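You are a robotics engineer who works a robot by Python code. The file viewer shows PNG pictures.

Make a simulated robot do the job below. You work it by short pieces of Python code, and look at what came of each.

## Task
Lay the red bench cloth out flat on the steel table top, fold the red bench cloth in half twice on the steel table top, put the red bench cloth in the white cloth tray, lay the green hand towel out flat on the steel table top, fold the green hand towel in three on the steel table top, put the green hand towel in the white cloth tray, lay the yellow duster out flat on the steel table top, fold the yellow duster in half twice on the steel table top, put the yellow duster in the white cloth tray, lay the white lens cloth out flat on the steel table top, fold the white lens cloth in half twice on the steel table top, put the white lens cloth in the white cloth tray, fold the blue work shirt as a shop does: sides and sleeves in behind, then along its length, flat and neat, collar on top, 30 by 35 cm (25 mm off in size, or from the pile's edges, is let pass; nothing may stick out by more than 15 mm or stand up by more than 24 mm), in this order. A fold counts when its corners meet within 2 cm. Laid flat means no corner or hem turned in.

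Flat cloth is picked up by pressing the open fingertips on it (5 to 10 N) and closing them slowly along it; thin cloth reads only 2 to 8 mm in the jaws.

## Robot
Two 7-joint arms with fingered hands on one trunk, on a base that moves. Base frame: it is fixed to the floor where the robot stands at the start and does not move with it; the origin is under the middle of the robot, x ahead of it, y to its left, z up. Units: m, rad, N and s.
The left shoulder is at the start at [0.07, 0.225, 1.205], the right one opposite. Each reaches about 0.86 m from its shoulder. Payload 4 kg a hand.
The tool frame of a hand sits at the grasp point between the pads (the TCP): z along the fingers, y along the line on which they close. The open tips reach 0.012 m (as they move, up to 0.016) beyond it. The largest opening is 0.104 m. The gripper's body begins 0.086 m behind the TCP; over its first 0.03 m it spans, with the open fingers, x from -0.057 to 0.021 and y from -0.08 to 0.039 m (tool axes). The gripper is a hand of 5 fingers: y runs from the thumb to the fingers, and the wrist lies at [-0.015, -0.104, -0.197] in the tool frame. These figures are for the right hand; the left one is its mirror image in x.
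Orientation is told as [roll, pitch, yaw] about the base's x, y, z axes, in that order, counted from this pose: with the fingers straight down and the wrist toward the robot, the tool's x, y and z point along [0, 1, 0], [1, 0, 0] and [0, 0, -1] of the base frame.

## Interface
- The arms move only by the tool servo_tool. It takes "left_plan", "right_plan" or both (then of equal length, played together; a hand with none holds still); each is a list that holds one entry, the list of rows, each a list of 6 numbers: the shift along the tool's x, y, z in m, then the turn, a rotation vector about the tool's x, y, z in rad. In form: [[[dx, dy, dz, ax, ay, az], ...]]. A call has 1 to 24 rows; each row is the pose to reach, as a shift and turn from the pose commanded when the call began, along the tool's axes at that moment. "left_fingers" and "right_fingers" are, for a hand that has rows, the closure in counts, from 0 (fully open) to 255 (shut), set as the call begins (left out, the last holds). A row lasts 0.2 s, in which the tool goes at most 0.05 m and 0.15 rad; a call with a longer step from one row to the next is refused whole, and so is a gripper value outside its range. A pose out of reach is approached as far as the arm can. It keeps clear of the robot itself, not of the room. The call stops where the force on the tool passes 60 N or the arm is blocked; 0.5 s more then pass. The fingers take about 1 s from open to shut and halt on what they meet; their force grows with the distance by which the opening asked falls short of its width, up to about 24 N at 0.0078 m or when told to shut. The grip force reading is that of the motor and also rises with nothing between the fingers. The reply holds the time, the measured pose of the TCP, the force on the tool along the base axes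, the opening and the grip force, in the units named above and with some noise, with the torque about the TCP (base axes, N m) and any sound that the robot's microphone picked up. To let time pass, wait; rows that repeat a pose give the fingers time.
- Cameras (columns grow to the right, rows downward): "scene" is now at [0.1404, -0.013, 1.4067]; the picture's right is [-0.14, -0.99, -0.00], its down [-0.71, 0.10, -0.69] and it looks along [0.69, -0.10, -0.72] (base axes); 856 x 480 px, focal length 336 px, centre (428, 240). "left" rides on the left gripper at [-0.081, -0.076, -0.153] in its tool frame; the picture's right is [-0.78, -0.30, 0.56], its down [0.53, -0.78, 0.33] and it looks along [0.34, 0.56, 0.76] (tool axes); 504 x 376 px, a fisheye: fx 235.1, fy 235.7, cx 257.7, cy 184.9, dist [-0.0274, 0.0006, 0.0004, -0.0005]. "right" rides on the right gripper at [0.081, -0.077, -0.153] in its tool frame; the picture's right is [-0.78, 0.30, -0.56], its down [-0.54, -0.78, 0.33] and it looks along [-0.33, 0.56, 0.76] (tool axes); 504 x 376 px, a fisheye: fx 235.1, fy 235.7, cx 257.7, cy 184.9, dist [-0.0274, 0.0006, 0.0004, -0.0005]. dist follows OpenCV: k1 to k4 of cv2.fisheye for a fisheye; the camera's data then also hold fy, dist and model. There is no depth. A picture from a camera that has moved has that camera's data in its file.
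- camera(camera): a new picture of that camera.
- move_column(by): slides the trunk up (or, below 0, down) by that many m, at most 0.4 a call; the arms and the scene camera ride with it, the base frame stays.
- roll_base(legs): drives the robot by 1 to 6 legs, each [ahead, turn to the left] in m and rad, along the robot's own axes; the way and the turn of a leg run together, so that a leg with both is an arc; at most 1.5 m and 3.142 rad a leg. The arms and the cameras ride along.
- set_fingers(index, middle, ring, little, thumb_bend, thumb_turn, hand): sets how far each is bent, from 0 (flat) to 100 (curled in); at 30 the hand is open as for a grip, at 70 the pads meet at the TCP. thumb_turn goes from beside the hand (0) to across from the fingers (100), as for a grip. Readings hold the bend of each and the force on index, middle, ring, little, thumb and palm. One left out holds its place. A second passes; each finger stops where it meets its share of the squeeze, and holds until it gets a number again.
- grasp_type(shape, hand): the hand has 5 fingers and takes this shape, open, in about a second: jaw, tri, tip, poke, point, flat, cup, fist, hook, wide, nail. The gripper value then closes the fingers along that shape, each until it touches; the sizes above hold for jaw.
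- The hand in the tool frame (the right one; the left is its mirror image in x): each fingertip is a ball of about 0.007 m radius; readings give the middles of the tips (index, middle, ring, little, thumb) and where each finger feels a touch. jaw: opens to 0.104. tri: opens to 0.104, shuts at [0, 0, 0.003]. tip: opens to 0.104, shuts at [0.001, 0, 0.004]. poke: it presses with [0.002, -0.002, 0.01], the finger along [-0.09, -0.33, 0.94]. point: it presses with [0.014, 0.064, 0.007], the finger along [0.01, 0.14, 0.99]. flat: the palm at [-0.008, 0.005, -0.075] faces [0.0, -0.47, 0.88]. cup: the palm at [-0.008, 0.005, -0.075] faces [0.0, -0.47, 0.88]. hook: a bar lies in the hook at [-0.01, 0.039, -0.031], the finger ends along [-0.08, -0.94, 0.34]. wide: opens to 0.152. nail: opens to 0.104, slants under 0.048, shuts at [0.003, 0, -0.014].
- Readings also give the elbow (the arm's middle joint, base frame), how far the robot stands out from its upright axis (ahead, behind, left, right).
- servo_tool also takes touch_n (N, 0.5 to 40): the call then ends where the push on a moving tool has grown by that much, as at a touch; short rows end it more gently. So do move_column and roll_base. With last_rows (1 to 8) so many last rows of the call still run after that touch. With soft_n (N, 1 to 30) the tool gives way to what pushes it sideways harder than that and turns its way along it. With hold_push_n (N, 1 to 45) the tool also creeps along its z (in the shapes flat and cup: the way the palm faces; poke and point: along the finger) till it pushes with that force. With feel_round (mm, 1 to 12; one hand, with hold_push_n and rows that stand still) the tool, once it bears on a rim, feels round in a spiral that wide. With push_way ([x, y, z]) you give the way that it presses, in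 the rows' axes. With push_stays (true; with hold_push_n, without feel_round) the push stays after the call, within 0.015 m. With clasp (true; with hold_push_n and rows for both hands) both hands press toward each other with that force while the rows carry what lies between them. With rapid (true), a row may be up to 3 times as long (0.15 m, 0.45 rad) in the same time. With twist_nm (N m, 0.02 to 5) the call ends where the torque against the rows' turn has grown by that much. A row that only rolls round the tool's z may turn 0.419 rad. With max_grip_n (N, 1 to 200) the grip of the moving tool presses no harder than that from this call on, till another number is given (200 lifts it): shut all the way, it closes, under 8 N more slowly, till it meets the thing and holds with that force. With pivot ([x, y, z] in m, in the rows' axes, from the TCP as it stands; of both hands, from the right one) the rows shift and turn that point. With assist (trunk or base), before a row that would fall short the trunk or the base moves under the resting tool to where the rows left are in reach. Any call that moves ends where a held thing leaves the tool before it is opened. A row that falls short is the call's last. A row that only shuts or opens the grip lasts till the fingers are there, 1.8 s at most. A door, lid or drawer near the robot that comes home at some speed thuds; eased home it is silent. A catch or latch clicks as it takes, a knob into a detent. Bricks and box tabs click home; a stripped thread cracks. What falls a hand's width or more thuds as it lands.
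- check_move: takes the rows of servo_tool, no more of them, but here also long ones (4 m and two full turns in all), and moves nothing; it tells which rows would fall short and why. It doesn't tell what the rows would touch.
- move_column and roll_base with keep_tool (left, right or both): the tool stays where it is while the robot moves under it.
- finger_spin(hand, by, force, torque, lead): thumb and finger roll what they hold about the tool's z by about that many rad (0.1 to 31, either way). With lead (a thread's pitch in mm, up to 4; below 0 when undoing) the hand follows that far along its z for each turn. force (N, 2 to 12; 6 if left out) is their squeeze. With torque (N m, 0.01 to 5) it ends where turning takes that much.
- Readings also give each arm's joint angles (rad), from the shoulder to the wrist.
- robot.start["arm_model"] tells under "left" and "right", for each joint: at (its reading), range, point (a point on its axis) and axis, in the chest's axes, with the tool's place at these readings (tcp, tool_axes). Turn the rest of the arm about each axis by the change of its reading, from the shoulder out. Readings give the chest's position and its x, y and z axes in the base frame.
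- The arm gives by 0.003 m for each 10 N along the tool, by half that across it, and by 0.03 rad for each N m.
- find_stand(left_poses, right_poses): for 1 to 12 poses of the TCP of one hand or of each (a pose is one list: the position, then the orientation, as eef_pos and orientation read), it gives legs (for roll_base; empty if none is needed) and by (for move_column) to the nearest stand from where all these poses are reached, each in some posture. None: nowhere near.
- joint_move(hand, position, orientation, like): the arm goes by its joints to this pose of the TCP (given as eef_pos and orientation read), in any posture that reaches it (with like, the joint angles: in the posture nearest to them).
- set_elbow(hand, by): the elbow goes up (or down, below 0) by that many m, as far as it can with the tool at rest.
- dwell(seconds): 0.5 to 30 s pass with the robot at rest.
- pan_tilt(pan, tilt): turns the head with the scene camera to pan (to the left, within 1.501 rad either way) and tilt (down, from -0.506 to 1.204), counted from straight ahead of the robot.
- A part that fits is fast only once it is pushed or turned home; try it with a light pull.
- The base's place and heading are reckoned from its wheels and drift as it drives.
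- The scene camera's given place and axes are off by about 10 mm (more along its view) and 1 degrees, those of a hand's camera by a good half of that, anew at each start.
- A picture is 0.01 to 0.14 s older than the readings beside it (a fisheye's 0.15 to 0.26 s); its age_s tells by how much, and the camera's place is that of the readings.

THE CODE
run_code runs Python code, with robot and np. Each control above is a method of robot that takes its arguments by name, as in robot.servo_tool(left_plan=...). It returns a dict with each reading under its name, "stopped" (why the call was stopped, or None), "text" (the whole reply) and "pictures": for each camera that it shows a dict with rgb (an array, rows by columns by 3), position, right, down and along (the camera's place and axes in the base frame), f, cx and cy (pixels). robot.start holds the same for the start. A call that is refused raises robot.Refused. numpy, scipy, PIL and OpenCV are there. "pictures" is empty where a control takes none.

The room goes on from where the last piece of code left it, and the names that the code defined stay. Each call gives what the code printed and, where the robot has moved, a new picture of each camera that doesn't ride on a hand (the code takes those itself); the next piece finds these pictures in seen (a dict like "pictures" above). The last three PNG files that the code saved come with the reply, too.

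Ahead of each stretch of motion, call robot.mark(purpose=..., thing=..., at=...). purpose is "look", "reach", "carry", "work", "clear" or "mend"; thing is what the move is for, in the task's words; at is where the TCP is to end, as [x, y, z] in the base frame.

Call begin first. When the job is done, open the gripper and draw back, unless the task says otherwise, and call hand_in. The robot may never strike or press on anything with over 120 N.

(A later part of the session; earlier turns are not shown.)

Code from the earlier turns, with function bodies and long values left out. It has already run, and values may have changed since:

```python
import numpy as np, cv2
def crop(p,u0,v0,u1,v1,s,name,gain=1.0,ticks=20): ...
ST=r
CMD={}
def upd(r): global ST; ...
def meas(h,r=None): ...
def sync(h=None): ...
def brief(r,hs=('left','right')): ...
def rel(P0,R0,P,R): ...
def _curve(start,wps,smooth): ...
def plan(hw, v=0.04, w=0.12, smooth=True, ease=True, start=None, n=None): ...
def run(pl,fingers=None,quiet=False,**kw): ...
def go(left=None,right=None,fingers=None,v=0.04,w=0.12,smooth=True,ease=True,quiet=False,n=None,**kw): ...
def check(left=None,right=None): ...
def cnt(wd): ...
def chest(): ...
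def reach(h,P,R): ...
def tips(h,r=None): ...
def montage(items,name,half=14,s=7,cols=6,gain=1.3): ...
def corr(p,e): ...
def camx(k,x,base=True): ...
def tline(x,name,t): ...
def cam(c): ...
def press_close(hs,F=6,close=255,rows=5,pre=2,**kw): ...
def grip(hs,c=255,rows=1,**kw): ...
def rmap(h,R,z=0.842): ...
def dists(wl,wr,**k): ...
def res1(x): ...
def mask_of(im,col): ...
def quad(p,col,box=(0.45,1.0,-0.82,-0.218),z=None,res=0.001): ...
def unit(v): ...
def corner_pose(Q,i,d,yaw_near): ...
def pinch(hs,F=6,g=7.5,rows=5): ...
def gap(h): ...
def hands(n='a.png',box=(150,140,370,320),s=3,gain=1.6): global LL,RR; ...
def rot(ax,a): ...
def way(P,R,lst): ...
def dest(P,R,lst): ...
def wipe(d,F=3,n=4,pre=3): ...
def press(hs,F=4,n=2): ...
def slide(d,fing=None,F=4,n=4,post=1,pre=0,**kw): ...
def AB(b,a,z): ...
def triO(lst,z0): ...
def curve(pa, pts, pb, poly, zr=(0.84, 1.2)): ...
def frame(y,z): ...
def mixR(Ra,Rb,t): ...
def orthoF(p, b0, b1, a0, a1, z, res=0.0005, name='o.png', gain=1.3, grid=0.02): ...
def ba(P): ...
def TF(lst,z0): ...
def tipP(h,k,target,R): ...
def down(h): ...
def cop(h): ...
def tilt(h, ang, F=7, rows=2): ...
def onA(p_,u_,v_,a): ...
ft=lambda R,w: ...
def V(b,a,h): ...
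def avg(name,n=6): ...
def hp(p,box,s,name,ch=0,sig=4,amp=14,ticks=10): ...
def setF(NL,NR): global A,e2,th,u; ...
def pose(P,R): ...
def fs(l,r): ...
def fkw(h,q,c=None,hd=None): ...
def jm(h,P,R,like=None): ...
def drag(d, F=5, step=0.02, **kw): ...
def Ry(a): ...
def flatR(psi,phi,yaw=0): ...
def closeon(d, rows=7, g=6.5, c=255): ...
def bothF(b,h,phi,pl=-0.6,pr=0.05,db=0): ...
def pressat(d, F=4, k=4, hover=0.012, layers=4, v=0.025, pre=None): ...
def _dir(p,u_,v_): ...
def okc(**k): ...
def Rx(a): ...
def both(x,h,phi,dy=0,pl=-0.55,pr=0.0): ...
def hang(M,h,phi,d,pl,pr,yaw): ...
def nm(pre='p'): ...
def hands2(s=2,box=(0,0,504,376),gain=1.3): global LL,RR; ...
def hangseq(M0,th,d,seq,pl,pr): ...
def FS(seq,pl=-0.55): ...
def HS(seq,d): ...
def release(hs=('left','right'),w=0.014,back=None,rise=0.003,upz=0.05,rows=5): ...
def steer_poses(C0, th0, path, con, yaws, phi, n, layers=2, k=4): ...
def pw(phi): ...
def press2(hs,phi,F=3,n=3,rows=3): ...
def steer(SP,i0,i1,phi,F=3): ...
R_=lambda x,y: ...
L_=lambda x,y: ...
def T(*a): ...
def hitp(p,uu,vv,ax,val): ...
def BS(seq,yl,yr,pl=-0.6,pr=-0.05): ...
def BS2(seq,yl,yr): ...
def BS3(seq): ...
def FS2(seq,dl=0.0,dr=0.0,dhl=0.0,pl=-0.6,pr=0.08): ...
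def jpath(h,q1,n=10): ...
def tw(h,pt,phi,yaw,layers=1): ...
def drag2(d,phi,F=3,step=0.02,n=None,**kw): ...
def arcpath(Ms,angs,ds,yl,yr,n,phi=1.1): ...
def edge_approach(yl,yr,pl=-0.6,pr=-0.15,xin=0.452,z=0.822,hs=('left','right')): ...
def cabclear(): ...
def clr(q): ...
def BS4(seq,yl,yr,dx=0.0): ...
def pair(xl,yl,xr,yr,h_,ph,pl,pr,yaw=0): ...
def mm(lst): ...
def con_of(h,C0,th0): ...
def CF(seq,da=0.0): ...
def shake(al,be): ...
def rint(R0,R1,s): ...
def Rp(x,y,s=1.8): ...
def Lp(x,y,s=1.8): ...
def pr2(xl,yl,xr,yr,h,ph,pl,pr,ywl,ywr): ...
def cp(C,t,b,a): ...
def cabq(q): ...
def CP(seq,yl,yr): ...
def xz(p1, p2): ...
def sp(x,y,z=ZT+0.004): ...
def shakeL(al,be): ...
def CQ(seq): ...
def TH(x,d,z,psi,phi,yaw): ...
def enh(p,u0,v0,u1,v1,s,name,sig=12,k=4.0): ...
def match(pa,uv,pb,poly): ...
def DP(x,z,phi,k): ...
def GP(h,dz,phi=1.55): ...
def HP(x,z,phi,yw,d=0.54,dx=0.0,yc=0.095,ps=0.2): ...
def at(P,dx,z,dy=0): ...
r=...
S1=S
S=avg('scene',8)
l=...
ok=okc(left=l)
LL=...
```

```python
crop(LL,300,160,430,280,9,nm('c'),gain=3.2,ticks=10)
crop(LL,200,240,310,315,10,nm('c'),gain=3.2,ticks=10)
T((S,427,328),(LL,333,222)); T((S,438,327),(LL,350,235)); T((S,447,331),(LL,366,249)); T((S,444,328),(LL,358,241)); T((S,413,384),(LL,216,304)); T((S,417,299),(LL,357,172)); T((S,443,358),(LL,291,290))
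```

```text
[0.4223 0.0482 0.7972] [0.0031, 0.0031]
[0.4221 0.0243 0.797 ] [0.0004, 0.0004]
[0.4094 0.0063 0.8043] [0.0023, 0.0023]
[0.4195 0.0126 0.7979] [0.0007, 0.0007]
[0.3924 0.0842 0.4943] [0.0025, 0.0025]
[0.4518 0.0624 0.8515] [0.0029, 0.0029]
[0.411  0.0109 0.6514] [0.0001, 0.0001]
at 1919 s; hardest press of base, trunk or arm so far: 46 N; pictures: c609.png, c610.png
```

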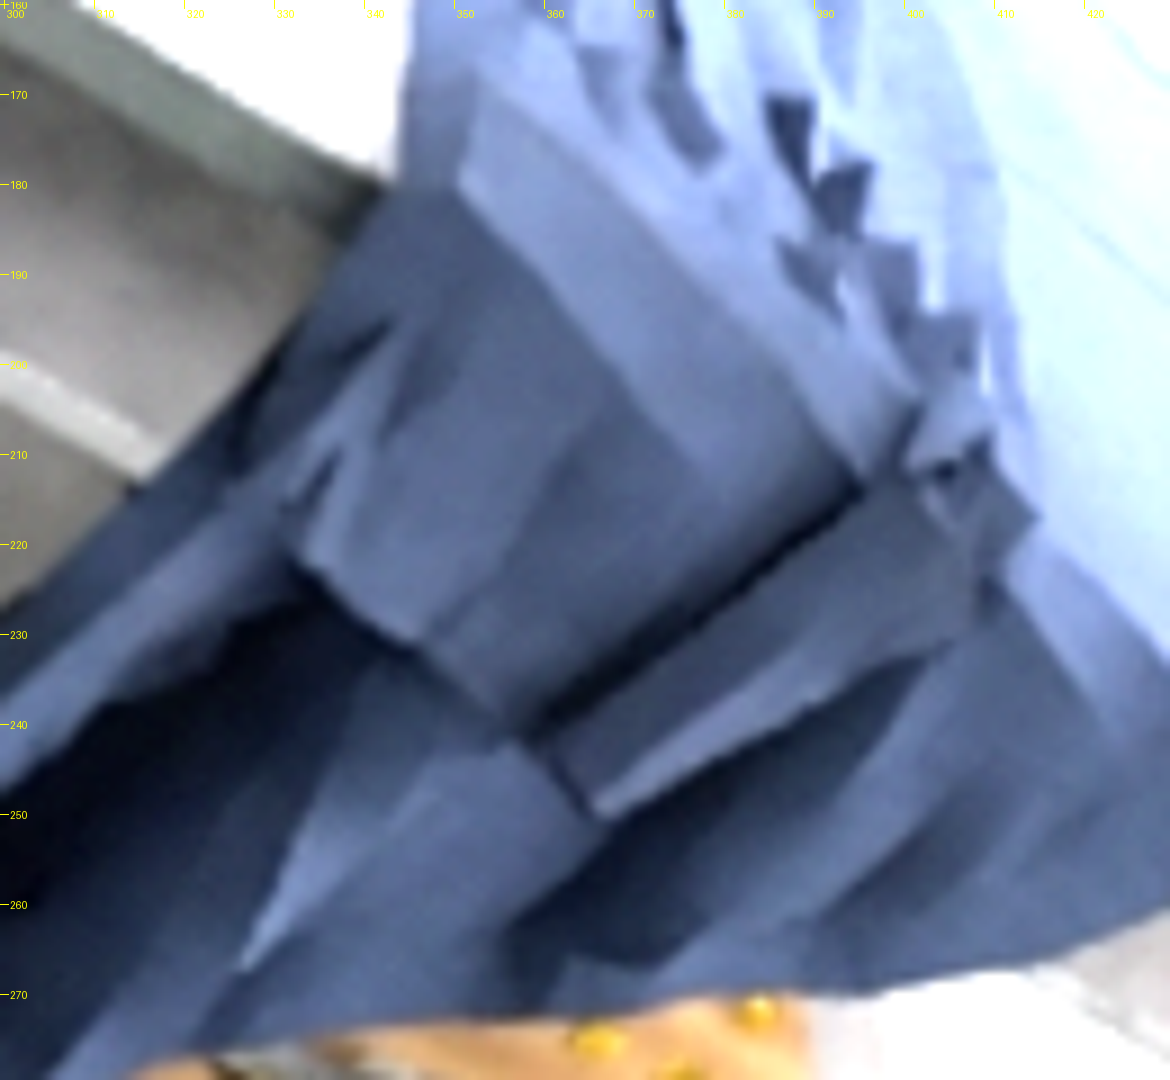

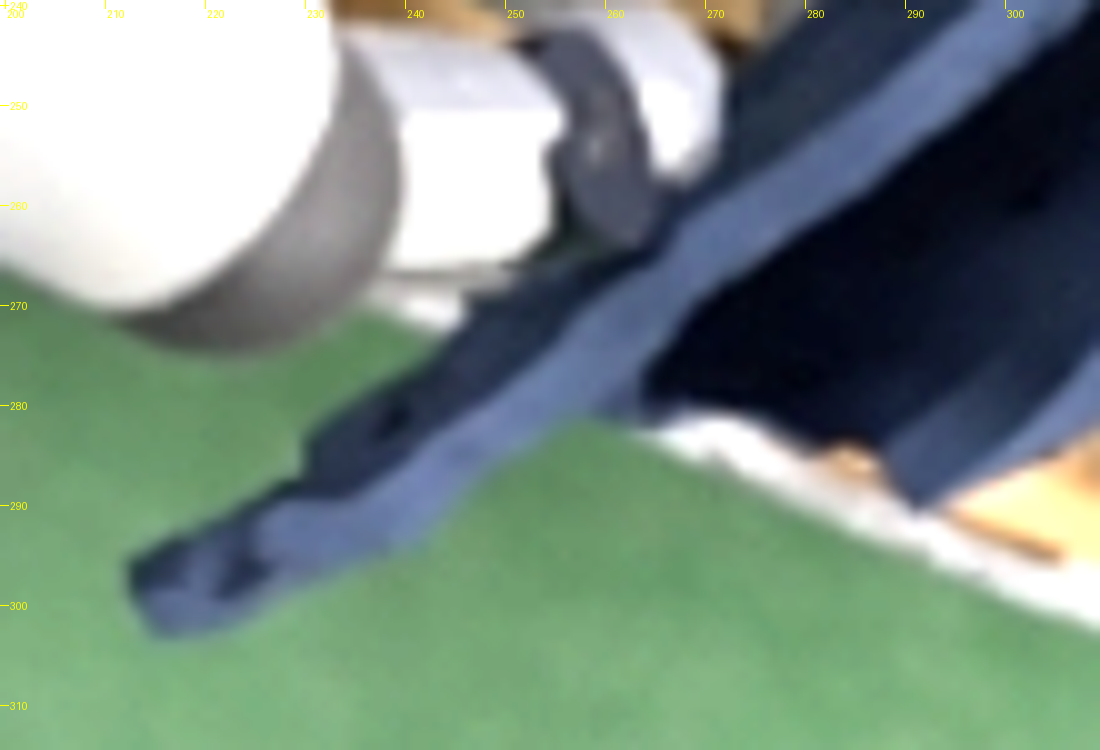

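```python
robot.mark(purpose='reach',thing='blue work shirt',at=[0.36,-0.03,0.55])
r=[(np.array([0.50,-0.22,0.96]),flatR(0.3,1.15,0.5)),(np.array([0.385,-0.16,0.90]),shake(0.8,0.8)),(np.array([0.36,-0.05,0.74]),shake(0.7,0.6))]
ok=okc(right=r); print(ok)
if ok:
    go(right=r,v=0.04,fingers={'right':cnt(0.045)})
    print(cabclear())
    upd(robot.move_column(by=-0.18,keep_tool='left')); sync(); print(ST['chest position'],ST['stopped'],ST['right_eef_pos'],ST['left_eef_pos'],ST['left_elbow'],ST['right_elbow'],cabclear())
    S=avg('scene',4); crop(S,228,200,628,470,4,nm('c'),gain=2.6,ticks=20)
    RR=avg('right',4); crop(RR,0,0,504,376,3,nm('c'),gain=2.2,ticks=20)
```

```text
False
at 1919 s; hardest press of base, trunk or arm so far: 46 N; pictures: scene
```

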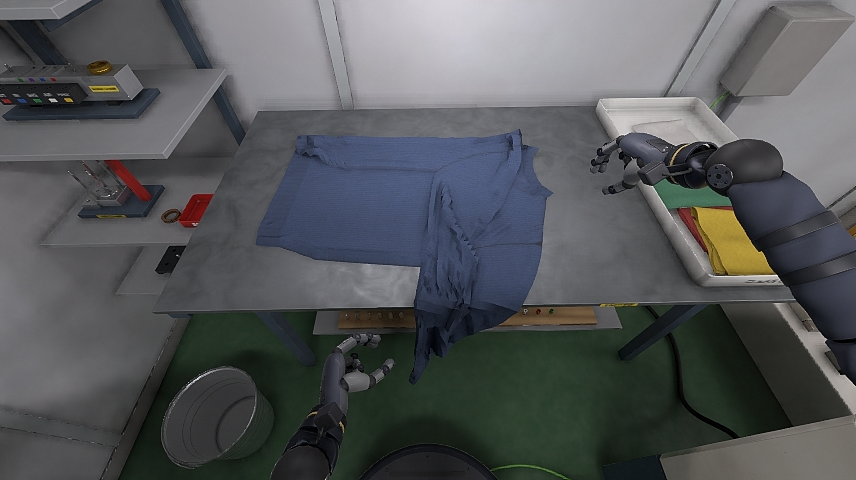

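```python
r_=check(right=r)
for al,be in [(1.1,0.5),(1.0,0.7),(0.9,0.5),(1.2,0.7)]:
    r=[(np.array([0.50,-0.24,0.96]),flatR(0.3,1.15,0.5)),(np.array([0.385,-0.19,0.90]),shake(1.0,0.8)),(np.array([0.37,-0.05,0.74]),shake(al,be))]
    print(al,be,okc(right=r))
```

```text
right hand would fall short: row 2, 3 (row 2: joint 4 at its end (1 is at the shoulder); short by 0.022 m and 0.192 rad; another posture of the arm reaches the last pose; with assist the robot looks for a place from which the rows are in reach)
right fingertips at the last pose, as now bent (base frame): [[0.38, -0.062, 0.745], [0.372, -0.068, 0.73], [0.309, -0.084, 0.75], [0.299, -0.091, 0.744], [0.347, -0.031, 0.738]]
1.1 0.5 True
1.0 0.7 True
0.9 0.5 True
1.2 0.7 True
at 1919 s; hardest press of base, trunk or arm so far: 46 N; pictures: scene
```

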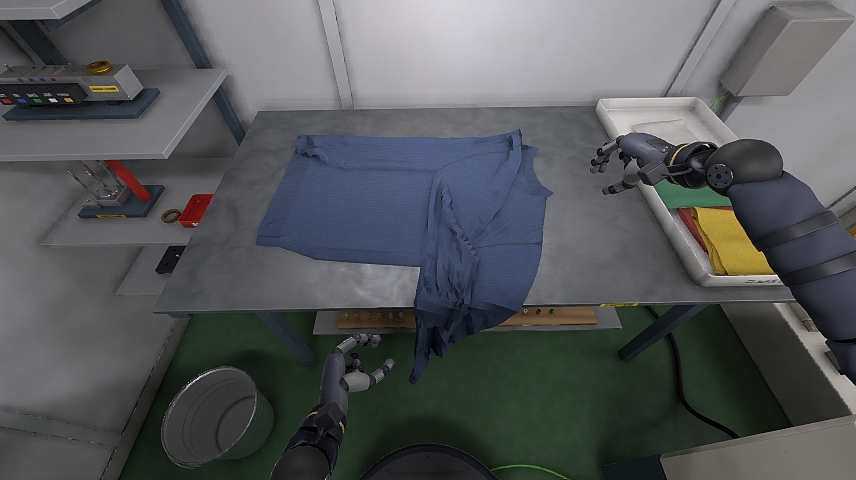

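```python
r=[(np.array([0.50,-0.24,0.96]),flatR(0.3,1.15,0.5)),(np.array([0.385,-0.19,0.90]),shake(1.0,0.8)),(np.array([0.36,-0.04,0.72]),shake(0.9,0.55))]
ok=okc(right=r); print(ok)
if ok:
    go(right=r,v=0.04,fingers={'right':cnt(0.045)})
    print(cabclear())
    upd(robot.move_column(by=-0.17)); sync(); print(ST['chest position'],ST['stopped'],ST['right_eef_pos'],ST['left_eef_pos'],ST['left_elbow'],ST['right_elbow'],cabclear())
    S=avg('scene',4); crop(S,228,200,628,470,4,nm('c'),gain=2.6,ticks=20)
    hands2(s=1.8,gain=2.0)
```

```text
True
right p [0.3576, -0.0391, 0.7192] o [1.023, -0.003, -0.665] F [0.2, 0.0, 0.1] w 0.0435 gf 0.1 ff [0.1, 0.0, 0.1, 0.1, 0.0, 0.0] el [-0.093, -0.1704, 0.9668]
t 1924.3 stopped None 
0.374
[0.0262, 0.0441, 1.0634] None [0.3572, -0.0381, 0.5486] [0.3696, 0.1333, 0.6295] [-0.115, 0.2716, 0.8033] [-0.098, -0.1687, 0.7958] 0.367
at 1927 s; hardest press of base, trunk or arm so far: 46 N; pictures: scene, c611.png, h612.png
```

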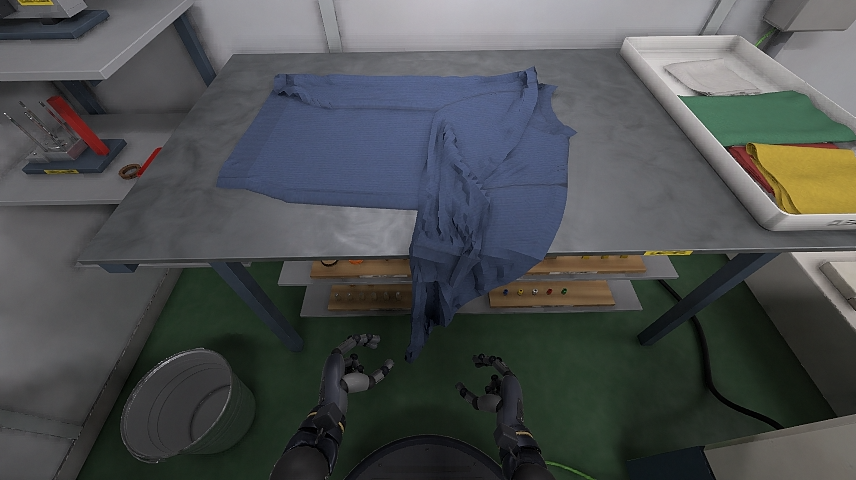

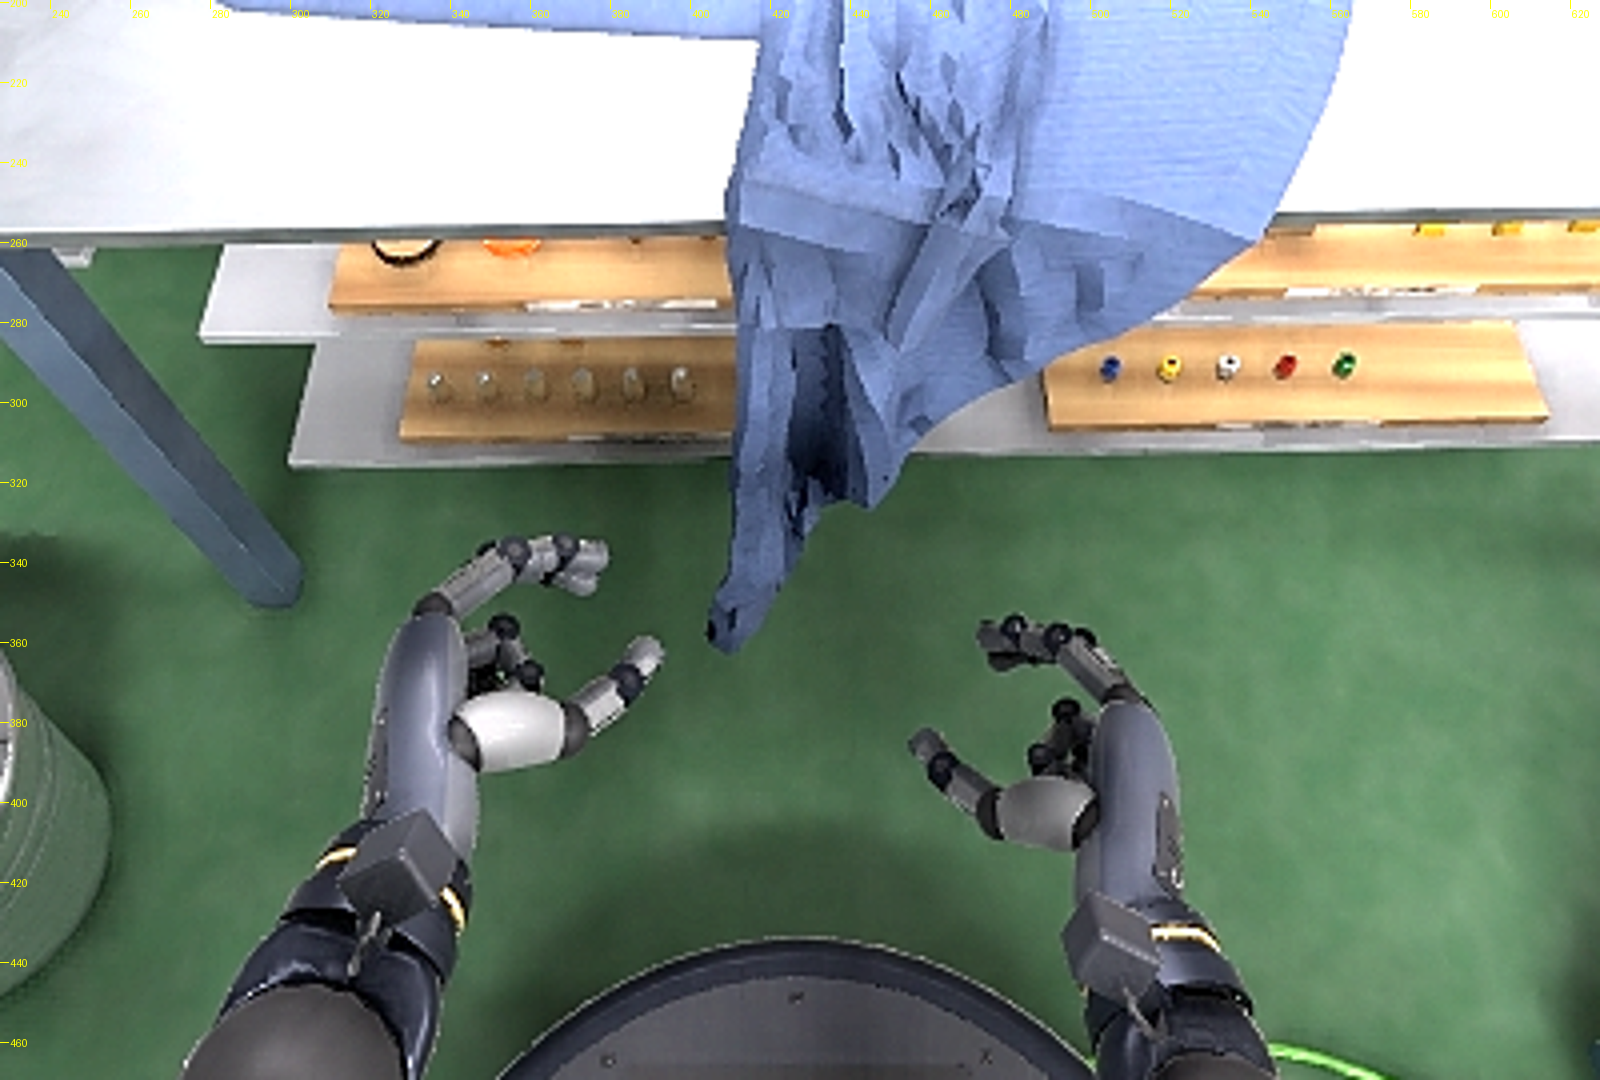

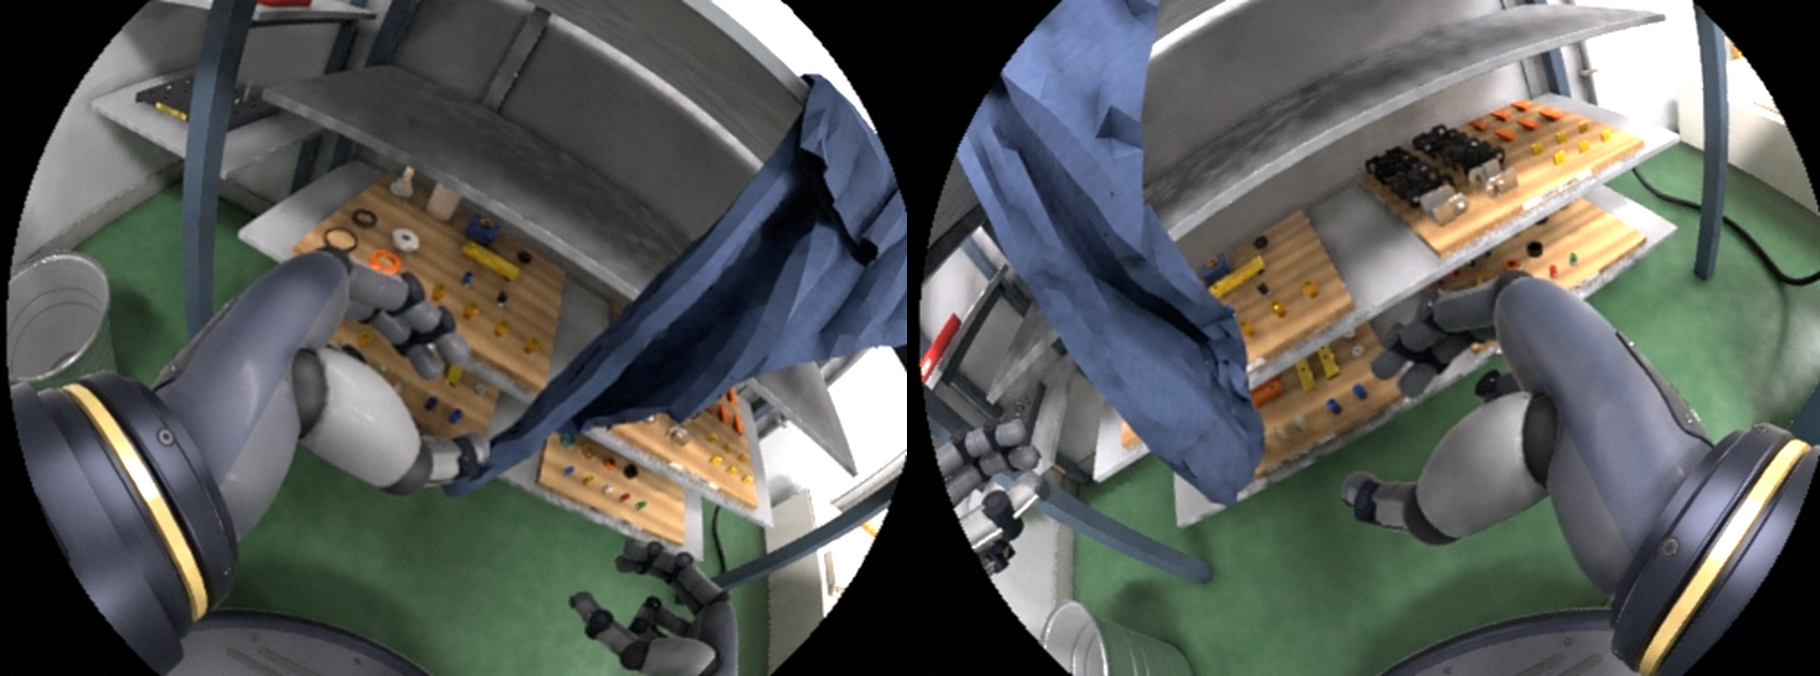

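```python
for ph,yw in [(-0.6,0.4),(-0.5,0.5),(-0.35,0.4),(-0.2,0.4)]:
    R=flatR(0,ph,yw); Pg=np.array([0.424,0.034,0.81])
    r=[(np.array([0.37,-0.03,0.68]),rint(CMD['right'][1],R,0.6)),(Pg-R[:,2]*0.05,R),(Pg,R)]
    print(ph,yw,okc(right=r))
LL=avg('left',4); RR=avg('right',4)
T(Lp(449,494),Rp(1231,502)); T(Lp(672,420),Rp(1100,345)) ; print(hitp(RR,*Rp(1262,440)[1:],1,0.075),hitp(RR,*Rp(1180,477)[1:],1,0.08),hitp(RR,*Rp(1245,345)[1:],1,0.06))
```

```text
-0.6 0.4 True
-0.5 0.5 True
-0.35 0.4 True
-0.2 0.4 True
[0.3952 0.0851 0.4978] [0.0003, 0.0003]
[0.3825 0.0346 0.659 ] [0.014, 0.014]
[0.4697 0.075  0.457 ] [0.3855 0.08   0.5526] [0.5531 0.06   0.4894]
at 1927 s; hardest press of base, trunk or arm so far: 46 N; pictures: scene
```

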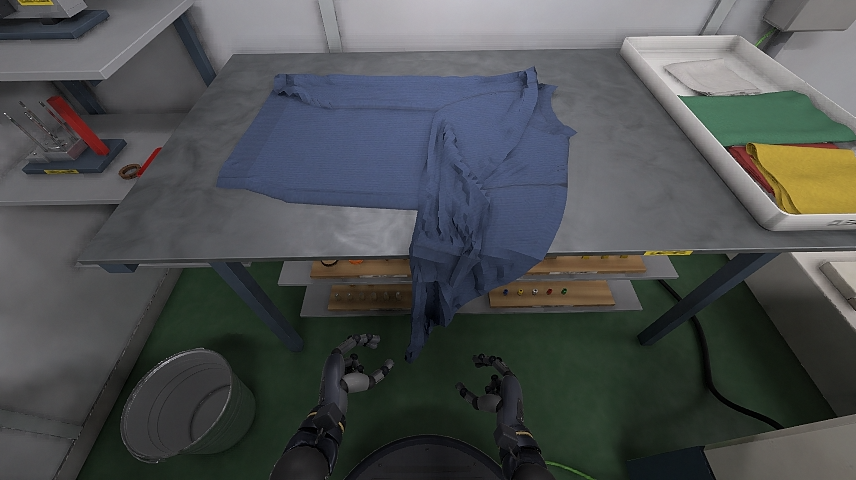

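```python
Rg=flatR(0,-0.5,0.4); Pg=np.array([0.424,0.034,0.81])
robot.mark(purpose='reach',thing='blue work shirt',at=list(Pg))
r=[(np.array([0.35,-0.03,0.68]),rint(CMD['right'][1],Rg,0.6)),(Pg-Rg[:,2]*0.05,Rg)]
if okc(right=r):
    go(right=r,v=0.035,fingers={'right':cnt(0.032)})
    S=avg('scene',3); crop(S,370,220,520,370,7,nm('c'),gain=2.8,ticks=20)
    hands2(s=1.8,gain=2.2); print(tips('right'))
```

```text
right p [0.3853, 0.0159, 0.7872] o [3.138, -1.074, -2.744] F [0.3, -0.7, 0.7] w 0.0322 gf 0.1 ff [0.0, 0.0, 0.0, 0.0, 0.1, 0.0] el [0.0515, -0.2151, 0.7345]
t 1930.9 stopped None 
[[ 0.3748  0.0208  0.8085]
 [ 0.382   0.0046  0.8096]
 [ 0.3536 -0.0252  0.7543]
 [ 0.3521 -0.0367  0.7503]
 [ 0.3987  0.0215  0.7674]]
at 1931 s; hardest press of base, trunk or arm so far: 46 N; pictures: scene, c613.png, h614.png
```

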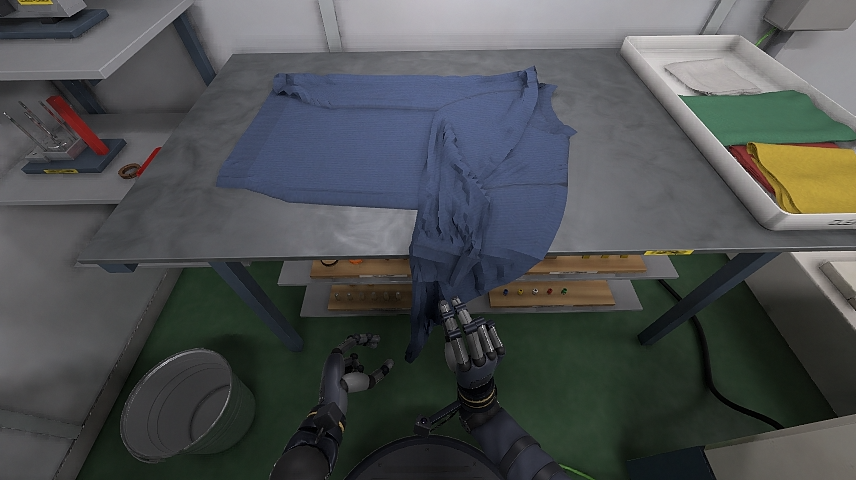

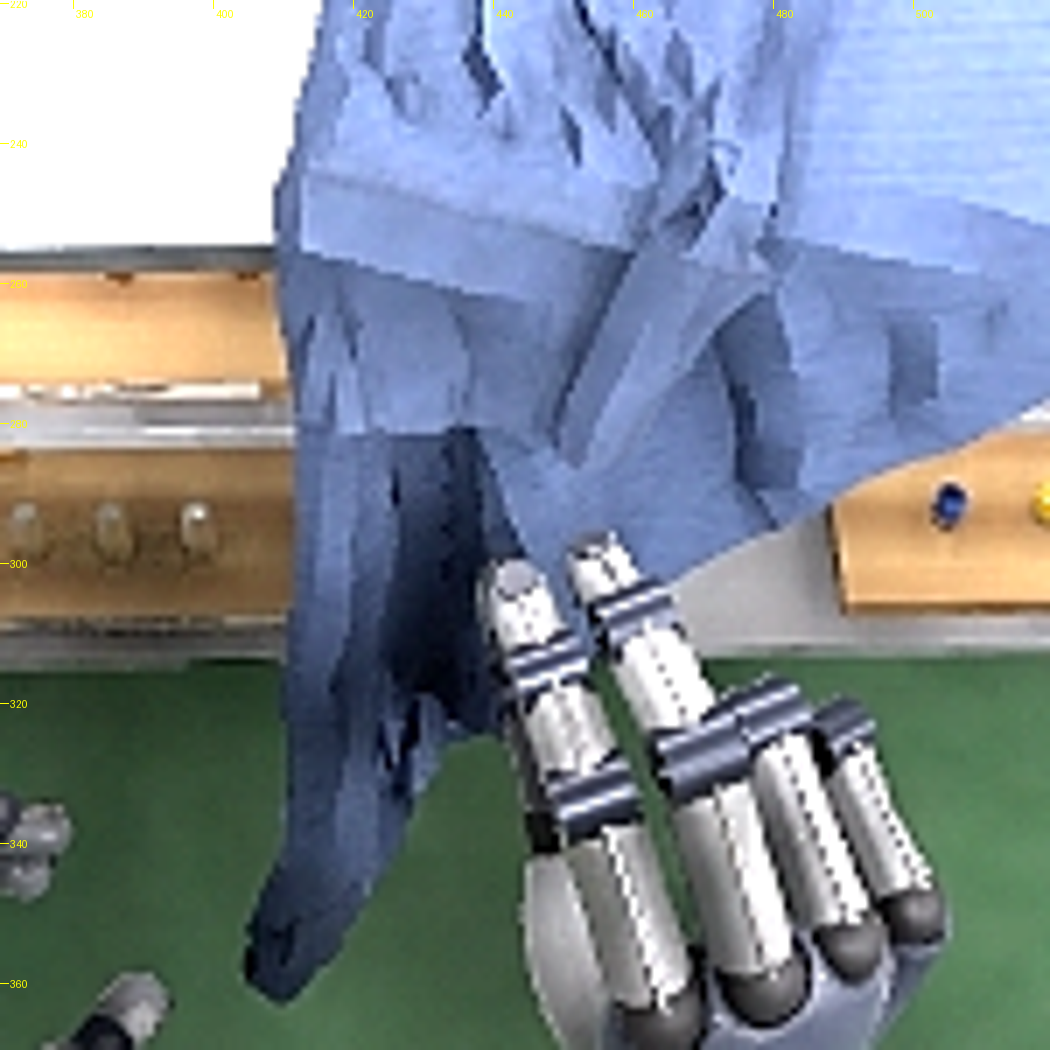

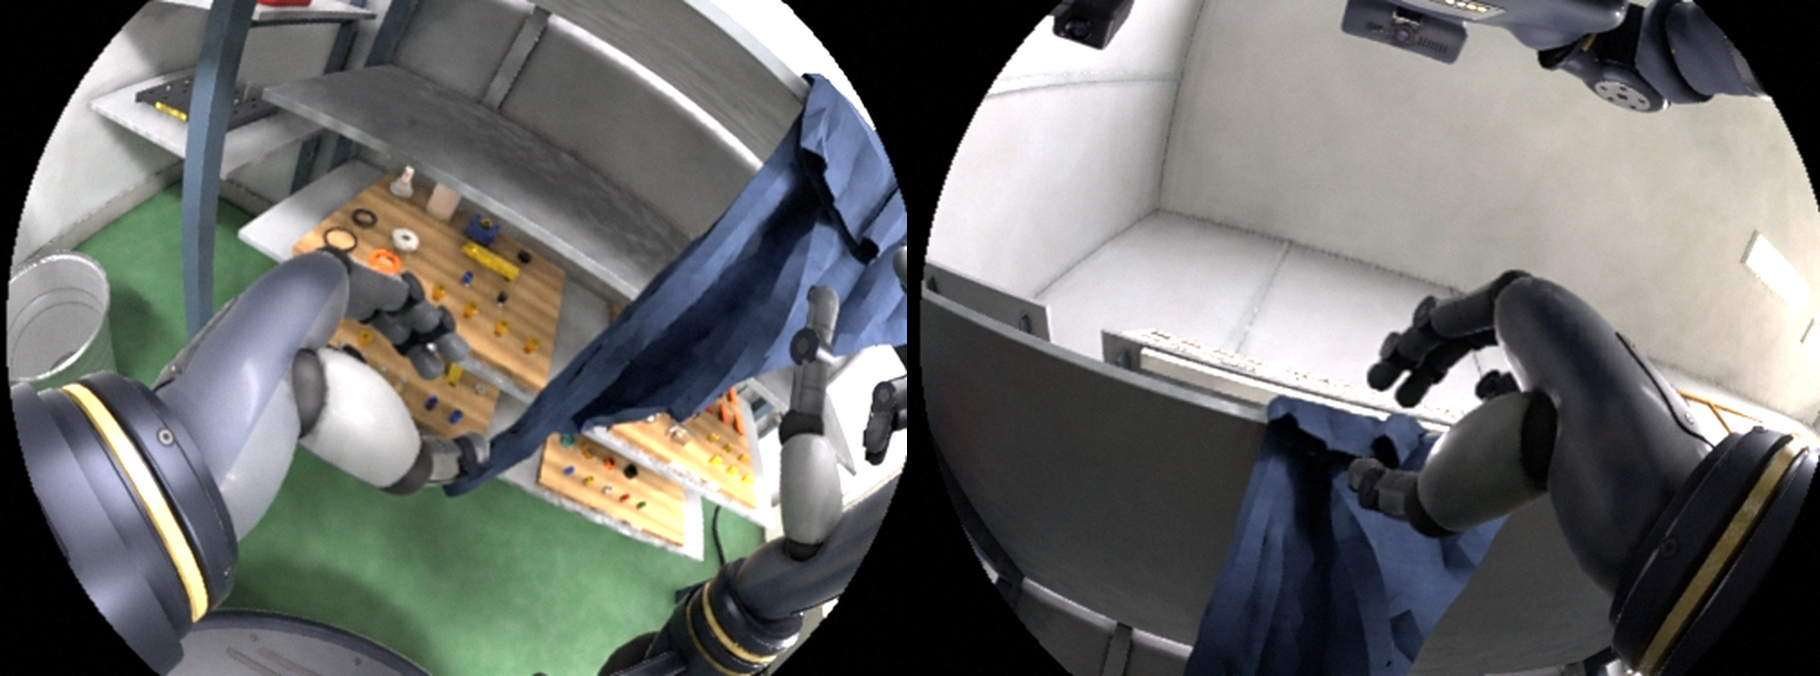

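```python
Pg=np.array([0.423,0.036,0.808])
go(right=[(Pg-Rg[:,2]*0.02+np.array([0,0.002,-0.004]),Rg),(Pg,Rg)],v=0.018)
RR=avg('right',2); crop(RR,160,160,360,330,4,nm('c'),gain=3,ticks=20)
closeon({'right':[Pg+np.array([-0.001,0,0.002]),Pg+np.array([-0.004,0,0.003])]},rows=8,g=12)
hands2(s=1.8,gain=2.4)
```

```text
right p [0.4239, 0.0359, 0.8081] o [3.135, -1.075, -2.74] F [-0.6, 0.0, -0.6] w 0.0322 gf 0.0 ff [0.0, 0.0, 0.0, 0.1, 0.1, 0.0] el [0.0808, -0.1941, 0.7323]
t 1932.3 stopped None 
right p [0.4219, 0.0365, 0.8121] o [3.137, -1.075, -2.74] F [-1.1, -0.2, 0.4] w 0.0 gf 11.8 ff [0.0, 0.1, 0.0, 0.0, 0.1, 0.0] el [0.079, -0.1951, 0.734]
t 1935.8 stopped None 
right gap [0.0131, 0.0133]
at 1936 s; hardest press of base, trunk or arm so far: 46 N; pictures: scene, c615.png, h616.png
```

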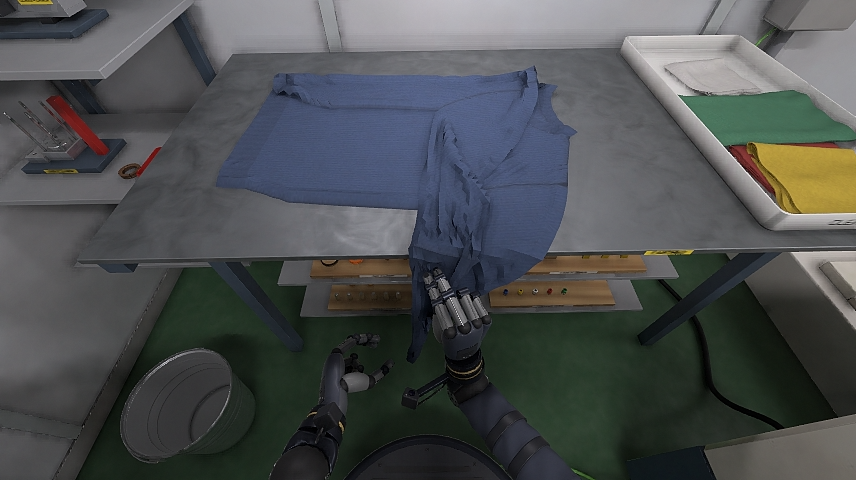

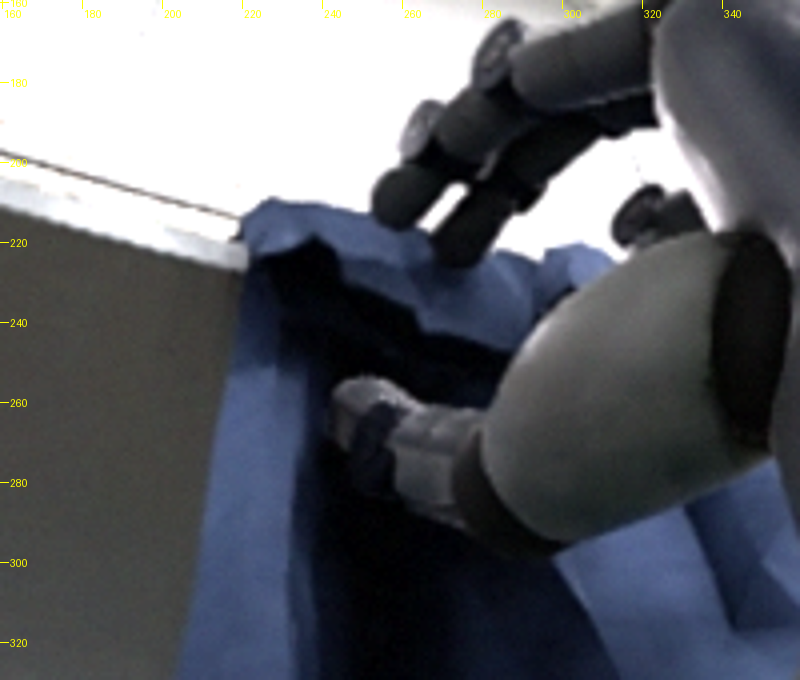

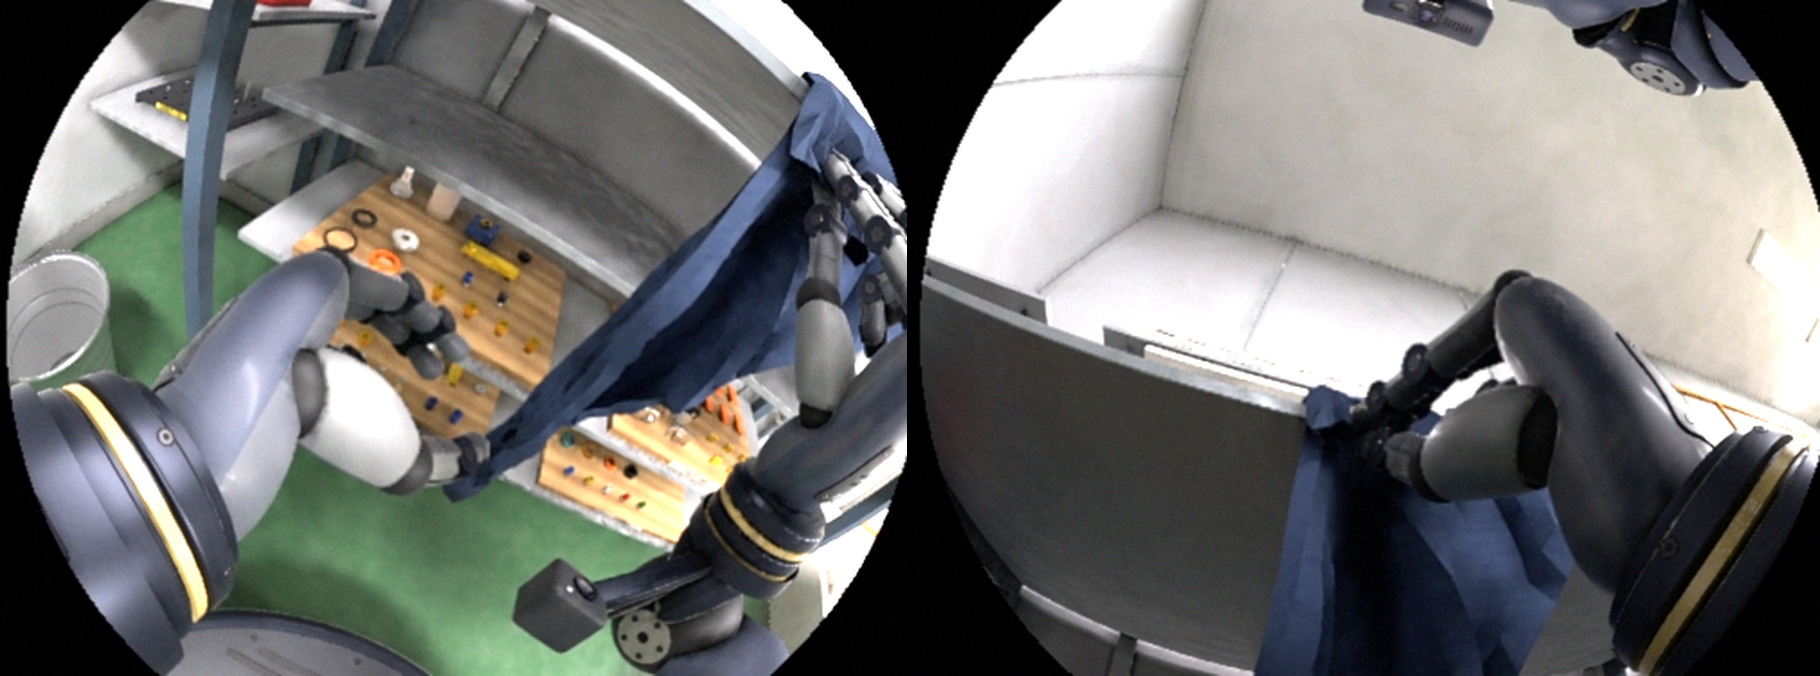

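```python
robot.mark(purpose='reach',thing='blue work shirt',at=[0.41,0.083,0.525])
RL=shakeL(0.45,0.5); PL=np.array([0.412,0.082,0.522])
r=[(np.array([0.41,0.03,0.85]),flatR(0,-0.25,0.45)),(np.array([0.44,0.025,0.89]),flatR(0,-0.05,0.5))]
l=[(np.array([0.36,0.125,0.585]),shakeL(0.7,0.5)),(PL-RL[:,2]*0.06,RL)]
ok=okc(left=l,right=r); print(ok,okc(left=l+[(PL,RL)]),okc(right=r))
if ok:
    go(left=l,right=r,v=0.03,fingers={'left':cnt(0.045)})
    print(gap('right'),cabclear())
    S=avg('scene',3); crop(S,320,220,520,420,6,nm('c'),gain=2.8,ticks=20)
    LL=avg('left',3); crop(LL,130,60,430,360,4,nm('c'),gain=2.4,ticks=20); print(tips('left'))
```

```text
True False True
left p [0.3708, 0.1318, 0.6282] o [-1.074, -0.001, 0.675] F [0.3, -0.6, -0.7] w 0.0431 gf 0.1 ff [0.0, 0.0, 0.0, 0.0, 0.1, 0.0] el [0.0, 0.4465, 0.7997]
right p [0.4215, 0.0358, 0.8107] o [3.134, -1.075, -2.738] F [0.1, 0.8, 0.2] w 0.0 gf 12.0 ff [0.0, 0.0, 0.0, 0.0, 0.0, 0.1] el [0.0798, -0.2041, 0.7312]
t 1938.9 stopped stopped in row 2 (left hand): the arm was blocked; the commanded pose is now the measured one 
[0.0125, 0.0119] 0.333
[[0.3985 0.1436 0.6345]
 [0.3934 0.1508 0.6186]
 [0.3284 0.1746 0.6318]
 [0.3194 0.1833 0.6263]
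 [0.3481 0.1111 0.6249]]
at 1940 s; hardest press of base, trunk or arm so far: 46 N; pictures: scene, c617.png, c618.png
```

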